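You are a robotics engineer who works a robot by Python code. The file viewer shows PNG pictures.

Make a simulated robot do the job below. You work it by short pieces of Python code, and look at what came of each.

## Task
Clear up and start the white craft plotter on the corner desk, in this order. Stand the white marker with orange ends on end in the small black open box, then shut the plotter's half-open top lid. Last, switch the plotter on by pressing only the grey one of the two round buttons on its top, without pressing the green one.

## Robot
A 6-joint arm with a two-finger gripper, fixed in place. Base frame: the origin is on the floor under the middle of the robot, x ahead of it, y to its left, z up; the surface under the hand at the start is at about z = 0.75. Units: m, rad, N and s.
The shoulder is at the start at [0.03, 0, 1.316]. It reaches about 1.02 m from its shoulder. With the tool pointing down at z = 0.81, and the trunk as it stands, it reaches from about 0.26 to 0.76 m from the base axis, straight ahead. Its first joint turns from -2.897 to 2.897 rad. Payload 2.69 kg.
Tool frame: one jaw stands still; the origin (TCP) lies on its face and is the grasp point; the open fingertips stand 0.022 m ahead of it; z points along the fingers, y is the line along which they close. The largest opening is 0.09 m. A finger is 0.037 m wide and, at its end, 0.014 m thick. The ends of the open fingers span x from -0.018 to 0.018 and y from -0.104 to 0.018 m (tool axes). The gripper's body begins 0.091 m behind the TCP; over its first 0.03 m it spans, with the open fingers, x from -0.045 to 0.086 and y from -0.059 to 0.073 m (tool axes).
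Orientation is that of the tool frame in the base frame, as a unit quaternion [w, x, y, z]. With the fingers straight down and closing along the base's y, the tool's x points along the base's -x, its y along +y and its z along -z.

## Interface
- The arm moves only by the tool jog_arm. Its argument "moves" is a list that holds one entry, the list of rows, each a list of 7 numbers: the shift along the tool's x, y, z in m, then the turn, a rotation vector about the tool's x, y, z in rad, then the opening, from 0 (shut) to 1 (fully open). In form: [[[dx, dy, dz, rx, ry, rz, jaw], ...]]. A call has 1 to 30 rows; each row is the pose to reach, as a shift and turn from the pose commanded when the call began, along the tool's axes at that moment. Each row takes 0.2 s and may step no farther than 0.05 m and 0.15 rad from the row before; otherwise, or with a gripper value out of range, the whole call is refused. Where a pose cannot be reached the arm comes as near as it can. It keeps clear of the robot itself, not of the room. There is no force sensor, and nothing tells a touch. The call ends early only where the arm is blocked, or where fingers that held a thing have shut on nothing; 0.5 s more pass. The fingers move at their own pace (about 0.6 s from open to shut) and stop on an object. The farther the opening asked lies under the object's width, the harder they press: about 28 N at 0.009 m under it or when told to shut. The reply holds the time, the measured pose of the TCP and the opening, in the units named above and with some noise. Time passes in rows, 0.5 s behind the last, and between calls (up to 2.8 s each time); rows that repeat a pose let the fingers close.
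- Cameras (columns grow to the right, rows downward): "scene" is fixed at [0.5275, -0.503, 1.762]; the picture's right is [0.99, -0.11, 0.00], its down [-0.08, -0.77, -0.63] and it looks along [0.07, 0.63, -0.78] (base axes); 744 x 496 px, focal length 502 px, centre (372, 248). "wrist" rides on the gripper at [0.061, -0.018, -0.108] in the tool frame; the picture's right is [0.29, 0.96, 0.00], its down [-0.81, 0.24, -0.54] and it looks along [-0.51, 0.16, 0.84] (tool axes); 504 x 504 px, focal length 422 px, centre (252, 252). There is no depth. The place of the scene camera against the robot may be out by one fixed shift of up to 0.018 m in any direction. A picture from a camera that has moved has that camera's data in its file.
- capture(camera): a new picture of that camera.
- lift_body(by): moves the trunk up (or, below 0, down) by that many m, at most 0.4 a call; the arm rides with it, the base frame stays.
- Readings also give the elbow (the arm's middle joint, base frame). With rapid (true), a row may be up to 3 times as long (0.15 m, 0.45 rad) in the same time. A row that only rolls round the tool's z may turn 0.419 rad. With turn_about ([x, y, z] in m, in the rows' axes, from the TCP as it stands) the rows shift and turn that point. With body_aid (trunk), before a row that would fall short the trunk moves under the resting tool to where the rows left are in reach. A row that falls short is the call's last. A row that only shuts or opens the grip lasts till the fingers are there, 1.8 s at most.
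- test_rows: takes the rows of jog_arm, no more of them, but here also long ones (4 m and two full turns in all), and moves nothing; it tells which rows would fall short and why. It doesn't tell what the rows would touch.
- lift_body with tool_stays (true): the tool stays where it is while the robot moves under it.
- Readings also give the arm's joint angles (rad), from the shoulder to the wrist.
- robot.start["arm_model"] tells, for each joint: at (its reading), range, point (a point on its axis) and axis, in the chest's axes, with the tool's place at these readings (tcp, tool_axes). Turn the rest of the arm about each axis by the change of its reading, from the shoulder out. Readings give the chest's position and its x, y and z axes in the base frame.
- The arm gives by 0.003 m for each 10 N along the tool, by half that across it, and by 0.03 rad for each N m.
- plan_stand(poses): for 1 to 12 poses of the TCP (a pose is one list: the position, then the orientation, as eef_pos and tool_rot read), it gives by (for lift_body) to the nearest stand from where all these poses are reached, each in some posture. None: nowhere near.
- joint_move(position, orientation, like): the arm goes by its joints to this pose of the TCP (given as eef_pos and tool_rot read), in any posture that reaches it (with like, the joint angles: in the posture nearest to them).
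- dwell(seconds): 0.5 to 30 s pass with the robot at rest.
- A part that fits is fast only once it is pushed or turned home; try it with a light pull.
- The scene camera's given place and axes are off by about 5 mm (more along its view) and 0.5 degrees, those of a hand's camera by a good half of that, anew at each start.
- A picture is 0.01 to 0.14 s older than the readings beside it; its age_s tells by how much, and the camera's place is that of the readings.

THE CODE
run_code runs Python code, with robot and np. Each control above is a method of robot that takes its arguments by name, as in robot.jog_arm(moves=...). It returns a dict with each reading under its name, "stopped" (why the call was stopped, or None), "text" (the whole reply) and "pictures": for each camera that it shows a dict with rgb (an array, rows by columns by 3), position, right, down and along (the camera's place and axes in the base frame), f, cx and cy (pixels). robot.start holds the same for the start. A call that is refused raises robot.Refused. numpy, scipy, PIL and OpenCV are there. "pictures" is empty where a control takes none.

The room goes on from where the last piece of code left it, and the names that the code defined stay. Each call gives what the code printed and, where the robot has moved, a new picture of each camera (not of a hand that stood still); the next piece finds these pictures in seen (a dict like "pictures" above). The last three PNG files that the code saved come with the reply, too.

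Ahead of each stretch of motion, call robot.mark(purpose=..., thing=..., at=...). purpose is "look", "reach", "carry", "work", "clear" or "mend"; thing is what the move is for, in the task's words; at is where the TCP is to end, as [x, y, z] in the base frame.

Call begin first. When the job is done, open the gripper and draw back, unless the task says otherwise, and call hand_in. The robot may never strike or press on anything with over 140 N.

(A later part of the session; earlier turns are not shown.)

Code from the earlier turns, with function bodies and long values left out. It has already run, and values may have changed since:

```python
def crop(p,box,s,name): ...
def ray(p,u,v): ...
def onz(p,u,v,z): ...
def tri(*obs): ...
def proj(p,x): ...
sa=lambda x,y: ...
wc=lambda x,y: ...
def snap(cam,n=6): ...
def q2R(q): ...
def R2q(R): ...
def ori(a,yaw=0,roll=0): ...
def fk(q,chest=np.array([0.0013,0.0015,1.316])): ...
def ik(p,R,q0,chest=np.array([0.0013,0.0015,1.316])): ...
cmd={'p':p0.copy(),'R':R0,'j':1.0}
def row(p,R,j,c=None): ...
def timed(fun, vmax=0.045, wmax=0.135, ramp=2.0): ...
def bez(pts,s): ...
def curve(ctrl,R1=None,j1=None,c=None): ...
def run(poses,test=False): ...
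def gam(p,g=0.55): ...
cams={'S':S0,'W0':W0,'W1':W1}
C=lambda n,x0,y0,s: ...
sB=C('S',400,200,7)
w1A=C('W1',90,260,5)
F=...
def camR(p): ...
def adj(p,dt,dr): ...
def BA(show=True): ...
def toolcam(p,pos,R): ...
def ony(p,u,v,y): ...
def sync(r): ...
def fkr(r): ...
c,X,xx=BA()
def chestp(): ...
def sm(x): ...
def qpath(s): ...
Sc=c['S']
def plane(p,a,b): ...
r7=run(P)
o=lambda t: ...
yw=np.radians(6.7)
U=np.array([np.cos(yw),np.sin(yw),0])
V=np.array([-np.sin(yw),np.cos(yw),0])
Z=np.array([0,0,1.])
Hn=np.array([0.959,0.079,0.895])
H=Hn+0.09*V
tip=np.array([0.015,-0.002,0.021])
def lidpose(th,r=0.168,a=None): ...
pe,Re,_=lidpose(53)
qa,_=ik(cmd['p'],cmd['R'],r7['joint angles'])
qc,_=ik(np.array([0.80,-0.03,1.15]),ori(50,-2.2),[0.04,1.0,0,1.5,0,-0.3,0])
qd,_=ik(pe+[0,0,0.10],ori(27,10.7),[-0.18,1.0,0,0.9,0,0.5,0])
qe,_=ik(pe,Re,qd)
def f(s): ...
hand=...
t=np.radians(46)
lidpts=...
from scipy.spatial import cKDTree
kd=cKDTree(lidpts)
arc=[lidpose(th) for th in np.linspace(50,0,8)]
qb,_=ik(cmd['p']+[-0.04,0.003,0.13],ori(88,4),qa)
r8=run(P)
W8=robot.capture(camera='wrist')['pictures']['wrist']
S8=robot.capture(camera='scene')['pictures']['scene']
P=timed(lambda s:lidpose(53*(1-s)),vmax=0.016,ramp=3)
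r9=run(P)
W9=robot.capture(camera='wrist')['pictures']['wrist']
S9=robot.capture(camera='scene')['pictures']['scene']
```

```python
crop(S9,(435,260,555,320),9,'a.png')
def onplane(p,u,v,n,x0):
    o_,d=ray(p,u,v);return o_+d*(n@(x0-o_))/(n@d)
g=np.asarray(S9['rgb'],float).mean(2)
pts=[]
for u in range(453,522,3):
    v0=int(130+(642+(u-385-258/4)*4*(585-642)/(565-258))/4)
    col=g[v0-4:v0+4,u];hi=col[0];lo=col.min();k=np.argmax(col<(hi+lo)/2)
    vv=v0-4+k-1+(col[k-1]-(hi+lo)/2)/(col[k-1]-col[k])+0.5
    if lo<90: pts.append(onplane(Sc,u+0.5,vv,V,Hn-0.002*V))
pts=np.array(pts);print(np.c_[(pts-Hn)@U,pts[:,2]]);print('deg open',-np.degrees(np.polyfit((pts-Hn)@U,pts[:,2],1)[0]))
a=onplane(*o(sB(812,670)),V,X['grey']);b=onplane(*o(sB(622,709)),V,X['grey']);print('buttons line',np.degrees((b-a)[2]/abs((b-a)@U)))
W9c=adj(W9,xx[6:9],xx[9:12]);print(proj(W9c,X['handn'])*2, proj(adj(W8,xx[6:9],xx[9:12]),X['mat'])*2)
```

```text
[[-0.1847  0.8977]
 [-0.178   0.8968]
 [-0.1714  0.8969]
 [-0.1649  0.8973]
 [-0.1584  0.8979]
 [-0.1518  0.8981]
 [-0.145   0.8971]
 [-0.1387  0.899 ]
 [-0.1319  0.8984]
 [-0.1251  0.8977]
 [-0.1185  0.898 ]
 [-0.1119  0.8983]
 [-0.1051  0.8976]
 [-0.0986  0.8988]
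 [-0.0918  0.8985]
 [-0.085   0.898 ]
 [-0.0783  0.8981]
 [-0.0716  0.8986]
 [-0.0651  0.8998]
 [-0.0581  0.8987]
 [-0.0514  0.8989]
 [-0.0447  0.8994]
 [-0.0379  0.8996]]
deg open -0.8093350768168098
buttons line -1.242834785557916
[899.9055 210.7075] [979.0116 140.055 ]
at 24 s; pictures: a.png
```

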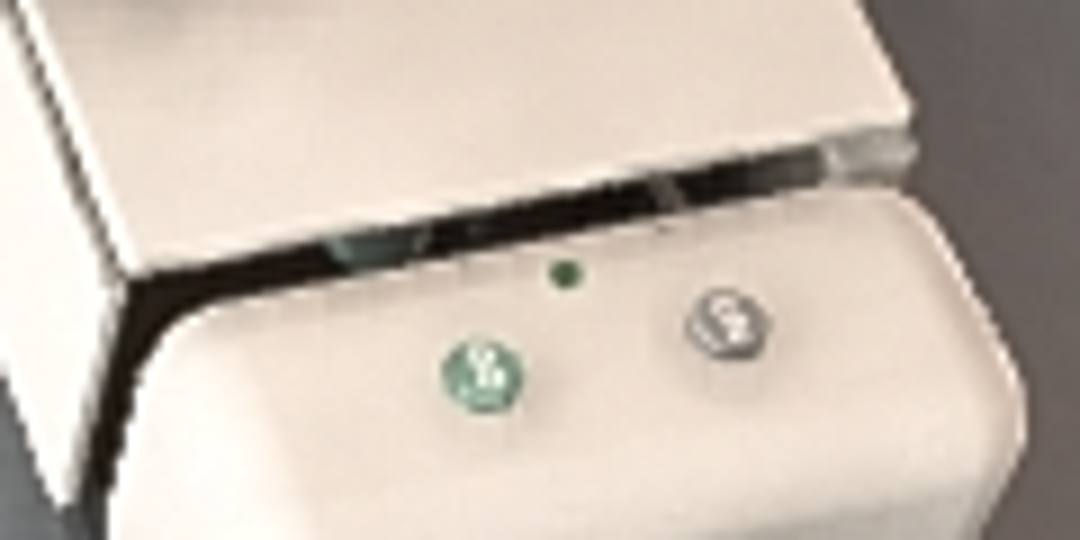

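```python
cmd['p']=cmd['p']+np.array([-0.002,0.0007,0.001])
Rb=ori(37,2.0)
pb=X['grey']+[0,0,0.020]-Rb.apply(tip)
P=timed(curve([cmd['p']+[0,0,0.06],pb+[-0.01,0.01,0.04],pb],Rb),vmax=0.032)
q=np.array(r9['joint angles'])
for p,R,j in P+[(pb-[0,0,0.026],Rb,0)]:
    q,e=ik(p,R,q);print(p+R.apply(tip),q.round(2))
run(P+[(pb-[0,0,0.026],Rb,0)],True)
robot.mark(purpose='reach',thing='grey round button',at=[float(v) for v in pb])
r10=run(P)
W10=robot.capture(camera='wrist')['pictures']['wrist'];S10=robot.capture(camera='scene')['pictures']['scene']
crop(S10,(385,130,580,400),4,'b.png');crop(W10,(130,0,400,270),4,'a.png')
print((proj(adj(W10,xx[6:9],xx[9:12]),X['grey'])-[130,0])*4)
```

```text
[0.7804 0.149  0.907 ] [-0.2   1.28  0.    1.1  -0.02  0.41  0.04]
[0.7885 0.1414 0.9248] [-0.19  1.24  0.    1.13 -0.04  0.37  0.06]
[0.8061 0.1237 0.9387] [-0.17  1.23  0.    1.12 -0.05  0.35  0.07]
[0.8256 0.1036 0.9453] [-0.14  1.25  0.    1.08 -0.04  0.34  0.05]
[0.8456 0.083  0.9471] [-0.11  1.27  0.    1.02 -0.02  0.33  0.02]
[0.8657 0.0624 0.9448] [-0.08  1.31  0.    0.95 -0.    0.33 -0.  ]
[0.8853 0.0426 0.9373] [-0.05  1.37  0.    0.86  0.01  0.32 -0.02]
[0.8981 0.0301 0.9253] [-0.04  1.42  0.    0.8   0.01  0.29 -0.01]
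[0.9009 0.0277 0.9191] [-0.03  1.44  0.    0.79 -0.    0.27 -0.  ]
[0.9009 0.0277 0.8931] [-0.03  1.5   0.    0.73 -0.    0.27 -0.  ]
10 every row is in reach
clock: 27.3
eef_pos: [0.9013, 0.0295, 0.9452]
tool_rot: [0.319, -0.017, 0.948, 0.006]
finger_gap: 0.0001
joint angles: [-0.033, 1.405, 0.0, 0.846, 0.014, 0.237, -0.016]
elbow: [0.4359, 0.0138, 1.3441]
joints allow a turn about the tool's z of: [2.967, -2.967]
trunk travel left (down, up): [-0.385, 0.155]
chest position: [0.0057, 0.0012, 1.3158]
chest axes: [[1.0, 0.0, -0.0045], [0.0, 1.0, -0.0002], [0.0045, 0.0002, 1.0]]
stopped None err [ 0.0011 -0.0001  0.0003] [ 0.0007 -0.0034  0.0011]
[546.4579 438.5176]
at 27 s; pictures: scene, wrist, b.png, a.png
```

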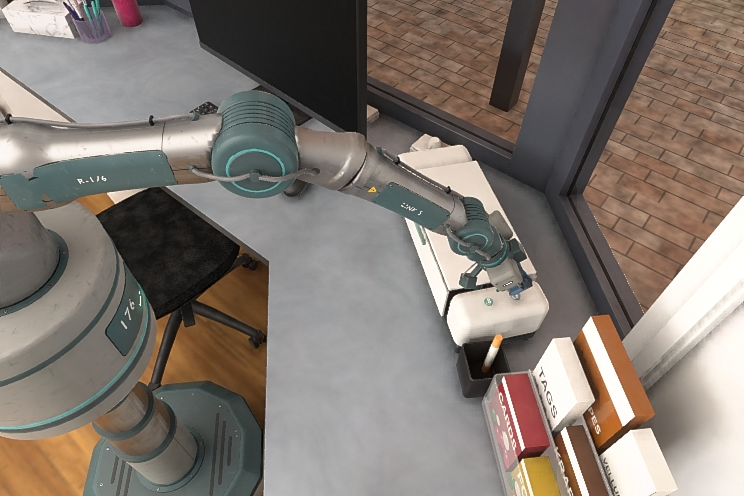

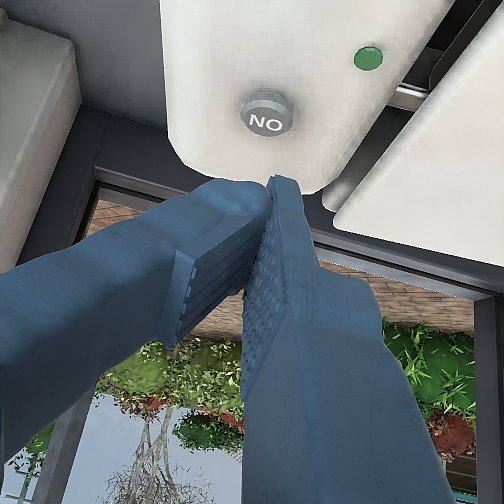

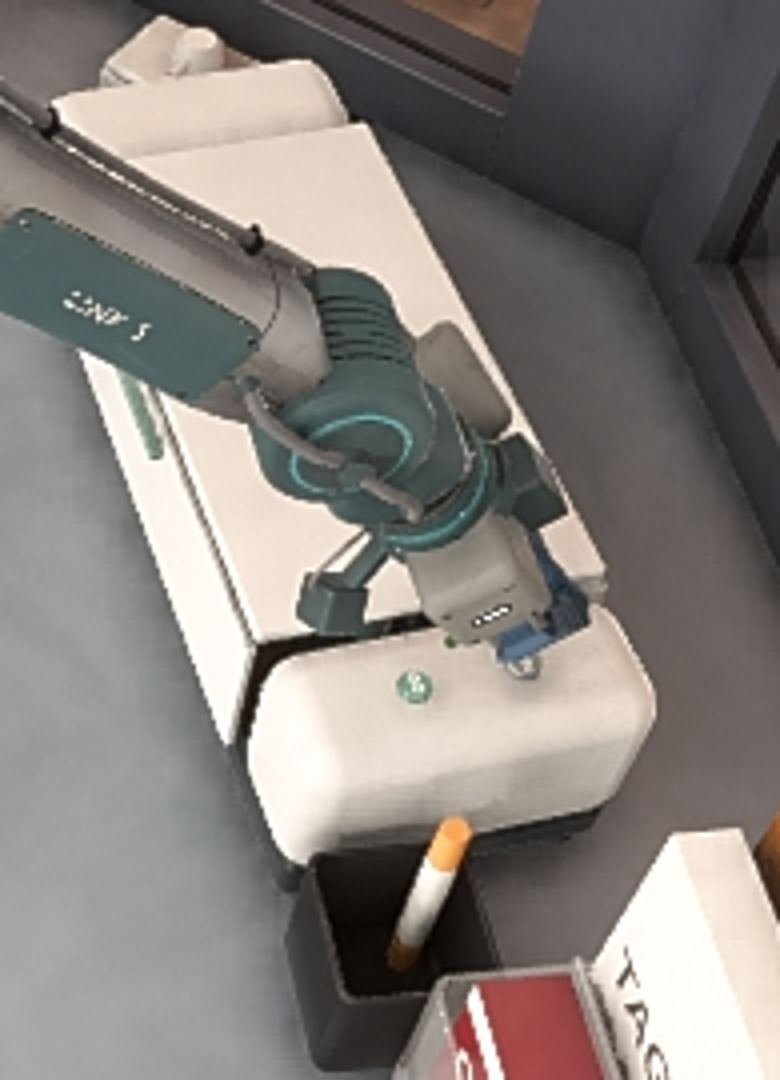

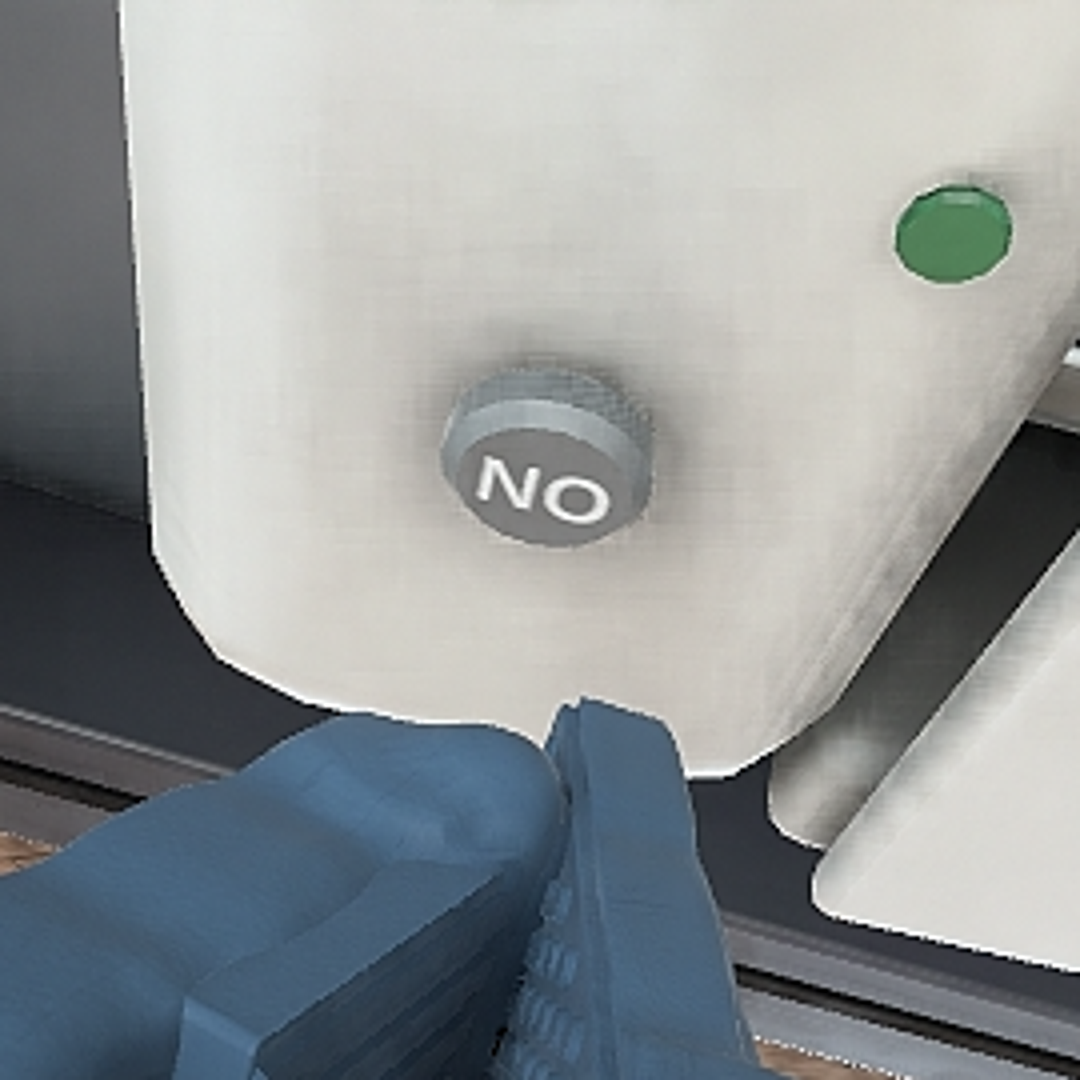

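```python
cams.update(W8=W8,W9=W9,W10=W10)
w10=C('W10',130,0,4)
F['grey']=[sB(814,668,.7),w1A(593,938,.7),w10(545,489,1)]
F['led']=F['led'][:2]+[w10(953,238,1)]
F['mat']=F['mat'][:3]+[('W8',979/2,141/2,.7)]
F['handn']=F['handn'][:2]+[('W9',900/2,205/2,3)]
c,X,xx=BA(False)
print(X['grey'],X['led'],X['green'],xx[6:12])
p10=np.array(r10['eef_pos']);R10=q2R(r10['tool_rot'])
print('button in tool',R10.inv().apply(X['grey']-p10))
d=np.linalg.norm(X['grey']-c['W10']['position']);print('dia',210/4/422.5*((X['grey']-c['W10']['position'])@c['W10']['along']))
# button height from its side wall
a=onz(c['W10'],130+555/4,428/4,X['grey'][2]);print(a)
for h in (0.004,0.005,0.006,0.007): print(h,(proj(c['W10'],X['grey']+[-0.009,0,-h])-[130,0])*4)
# fingertip edge as seen
T=toolcam(c['W10'],p10,R10)
for uv in [(583,698),(665,722),(500,728),(360,714)]:
    o_,d_=ray(T,130+uv[0]/4,uv[1]/4);t=o_+d_*(0.020-o_[2])/d_[2];print(uv,t,p10+R10.apply(t)-X['grey'])
```

```text
[0.9009 0.0277 0.9032] [0.8682 0.0465 0.898 ] [0.8412 0.0197 0.9025] [ 0.0002 -0.     -0.0031 -0.0024  0.0013  0.0003]
button in tool [ 0.0257 -0.0018  0.0332]
dia 0.017577862859402632
[0.8935 0.0262 0.9032]
0.004 [586.3138 381.9877]
0.005 [588.2332 372.1823]
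0.006 [590.1424 362.429 ]
0.007 [592.0415 352.7274]
(583, 698) [0.014  0.0049 0.02  ] [0.0012 0.0067 0.0176]
(665, 722) [0.0139 0.012  0.02  ] [0.0009 0.0138 0.0177]
(500, 728) [ 0.0095 -0.0008  0.02  ] [0.0049 0.0012 0.0203]
(360, 714) [ 0.0073 -0.0122  0.02  ] [ 0.007  -0.0101  0.0216]
at 27 s; pictures: none, as the robot has not moved
```

```python
pc=cmd['p']+[-0.0005,-0.008,-0.023]
robot.mark(purpose='work',thing='grey round button',at=[float(v) for v in pc])
P=[(cmd['p']+np.array(t),Rb,0.0) for t in ([0,-0.003,-0.003],[-0.0005,-0.007,-0.009],[-0.0005,-0.008,-0.015],[-0.0005,-0.008,-0.0195],[-0.0005,-0.008,-0.023])]
r11=run(P)
W11=robot.capture(camera='wrist')['pictures']['wrist'];S11=robot.capture(camera='scene')['pictures']['scene']
crop(S11,(420,240,580,400),5,'b.png');crop(W11,(150,20,420,290),4,'a.png')
print(fkr(r11)-fkr(r10))
```

```text
clock: 28.5
eef_pos: [0.9007, 0.0216, 0.9244]
tool_rot: [0.319, -0.017, 0.948, 0.007]
finger_gap: 0.0001
joint angles: [-0.021, 1.457, 0.0, 0.792, 0.044, 0.237, -0.054]
elbow: [0.4338, 0.0071, 1.3235]
joints allow a turn about the tool's z of: [2.967, -2.967]
trunk travel left (down, up): [-0.385, 0.155]
chest position: [0.0044, 0.0, 1.3156]
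chest axes: [[1.0, 0.0, -0.0037], [0.0, 1.0, -0.0001], [0.0037, 0.0001, 1.0]]
stopped None err [ 0.001  -0.      0.0025] [ 0.0025 -0.0034  0.0018]
[ 0.0012 -0.0088 -0.0195]
at 28 s; pictures: scene, wrist, b.png, a.png
```

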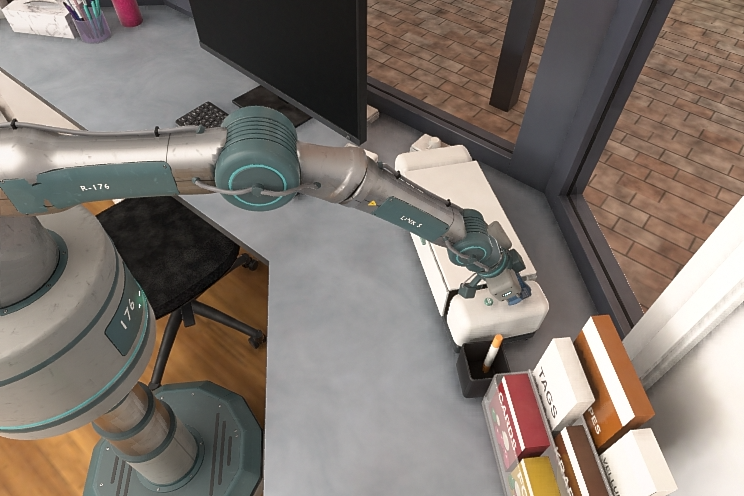

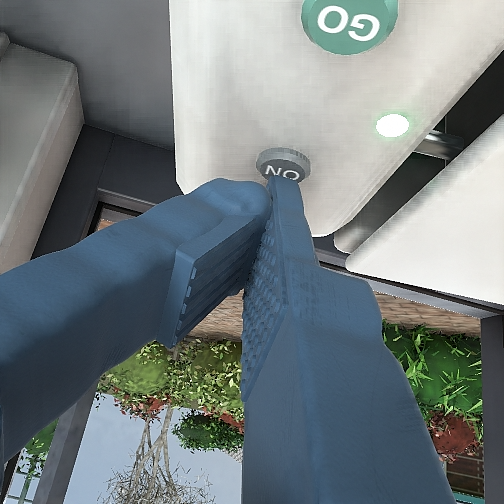

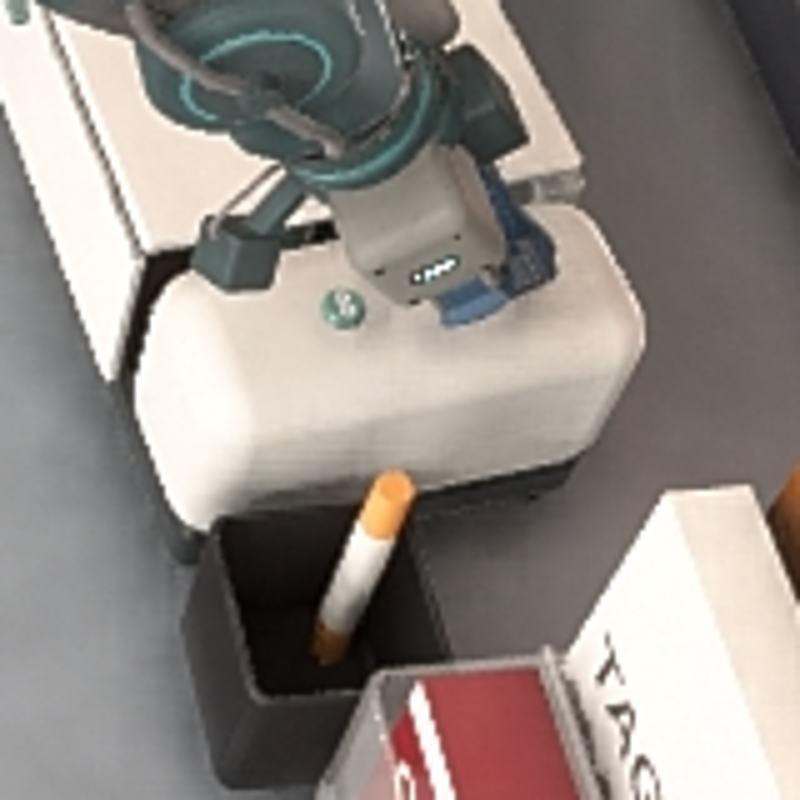

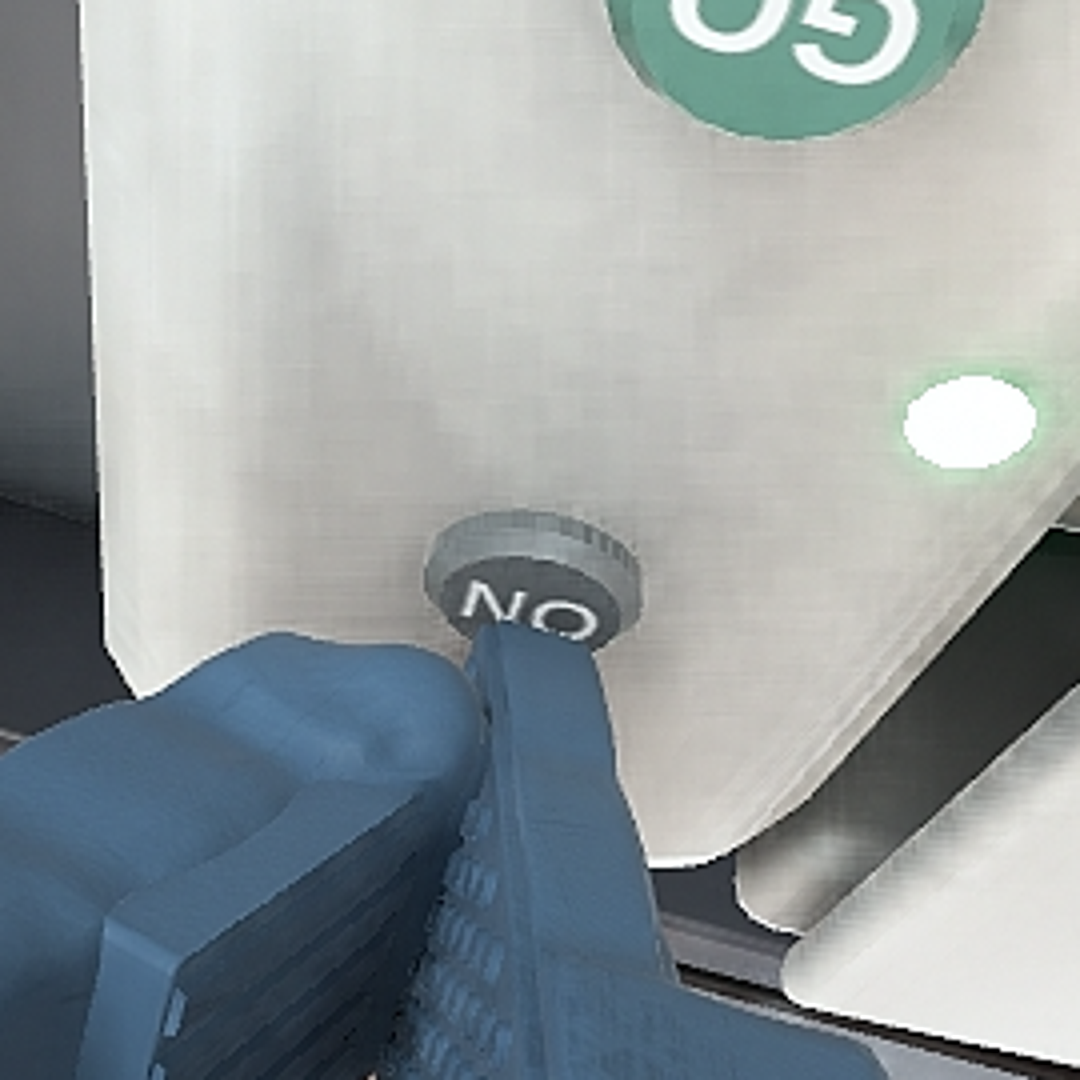

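```python
pf=np.array([0.76,0.022,1.08])
cv=curve([cmd['p']+[0,0,0.11],pf],ori(18,2.0))
P=timed(lambda s:(cv(s)[0],cv(s)[1],sm((s-0.4)/0.5)),vmax=0.036)
robot.mark(purpose='clear',thing='grey round button',at=[float(v) for v in pf])
r12=run(P)
W12=robot.capture(camera='wrist')['pictures']['wrist'];S12=robot.capture(camera='scene')['pictures']['scene']
crop(S12,(385,130,580,410),4,'b.png');crop(W12,(0,0,504,504),2,'a.png')
```

```text
clock: 30.7
eef_pos: [0.7592, 0.0213, 1.0799]
tool_rot: [0.157, -0.017, 0.987, 0.004]
finger_gap: 0.09
joint angles: [-0.028, 0.916, 0.0, 1.391, 0.01, 0.513, -0.016]
elbow: [0.3745, 0.0095, 1.5279]
joints allow a turn about the tool's z of: [2.967, -2.967]
trunk travel left (down, up): [-0.385, 0.155]
chest position: [0.0049, 0.0001, 1.3155]
chest axes: [[1.0, 0.0, -0.0041], [0.0, 1.0, -0.0001], [0.0041, 0.0001, 1.0]]
stopped None err [-0.0008 -0.0007 -0.0001] [ 0.0026 -0.0013 -0.0001]
at 31 s; pictures: scene, wrist, b.png, a.png
```

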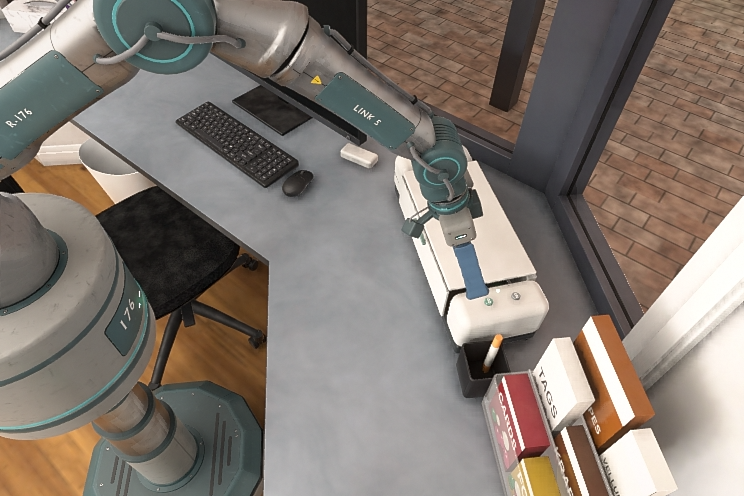

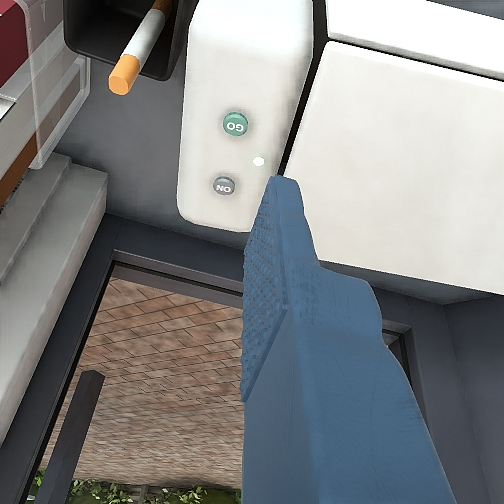

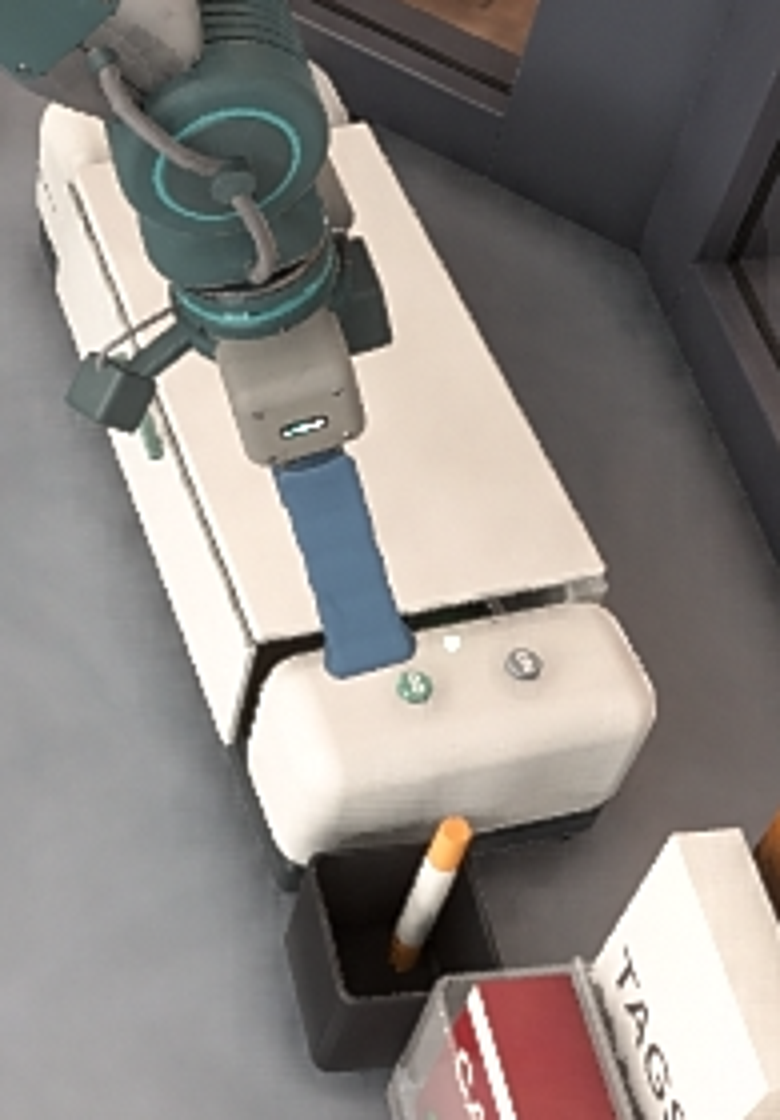

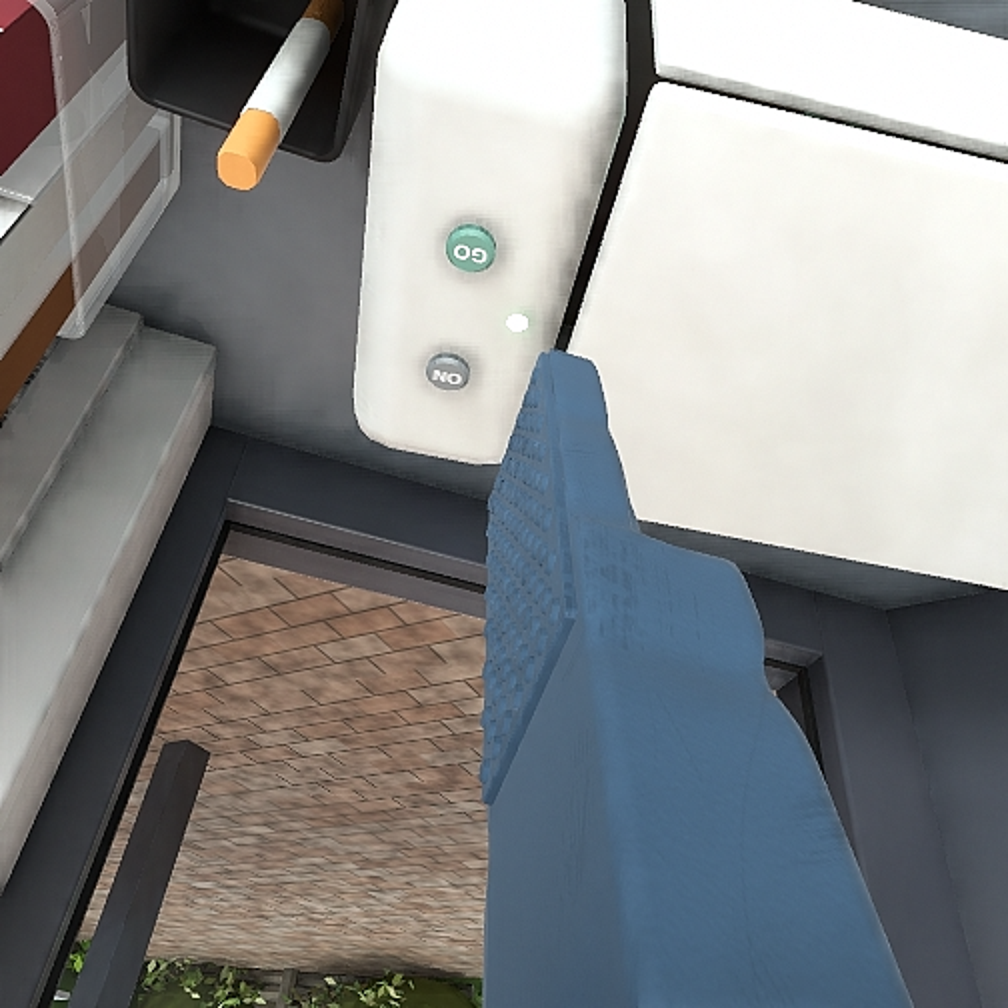

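Request:
hand_in()

```text
Handed in.
```

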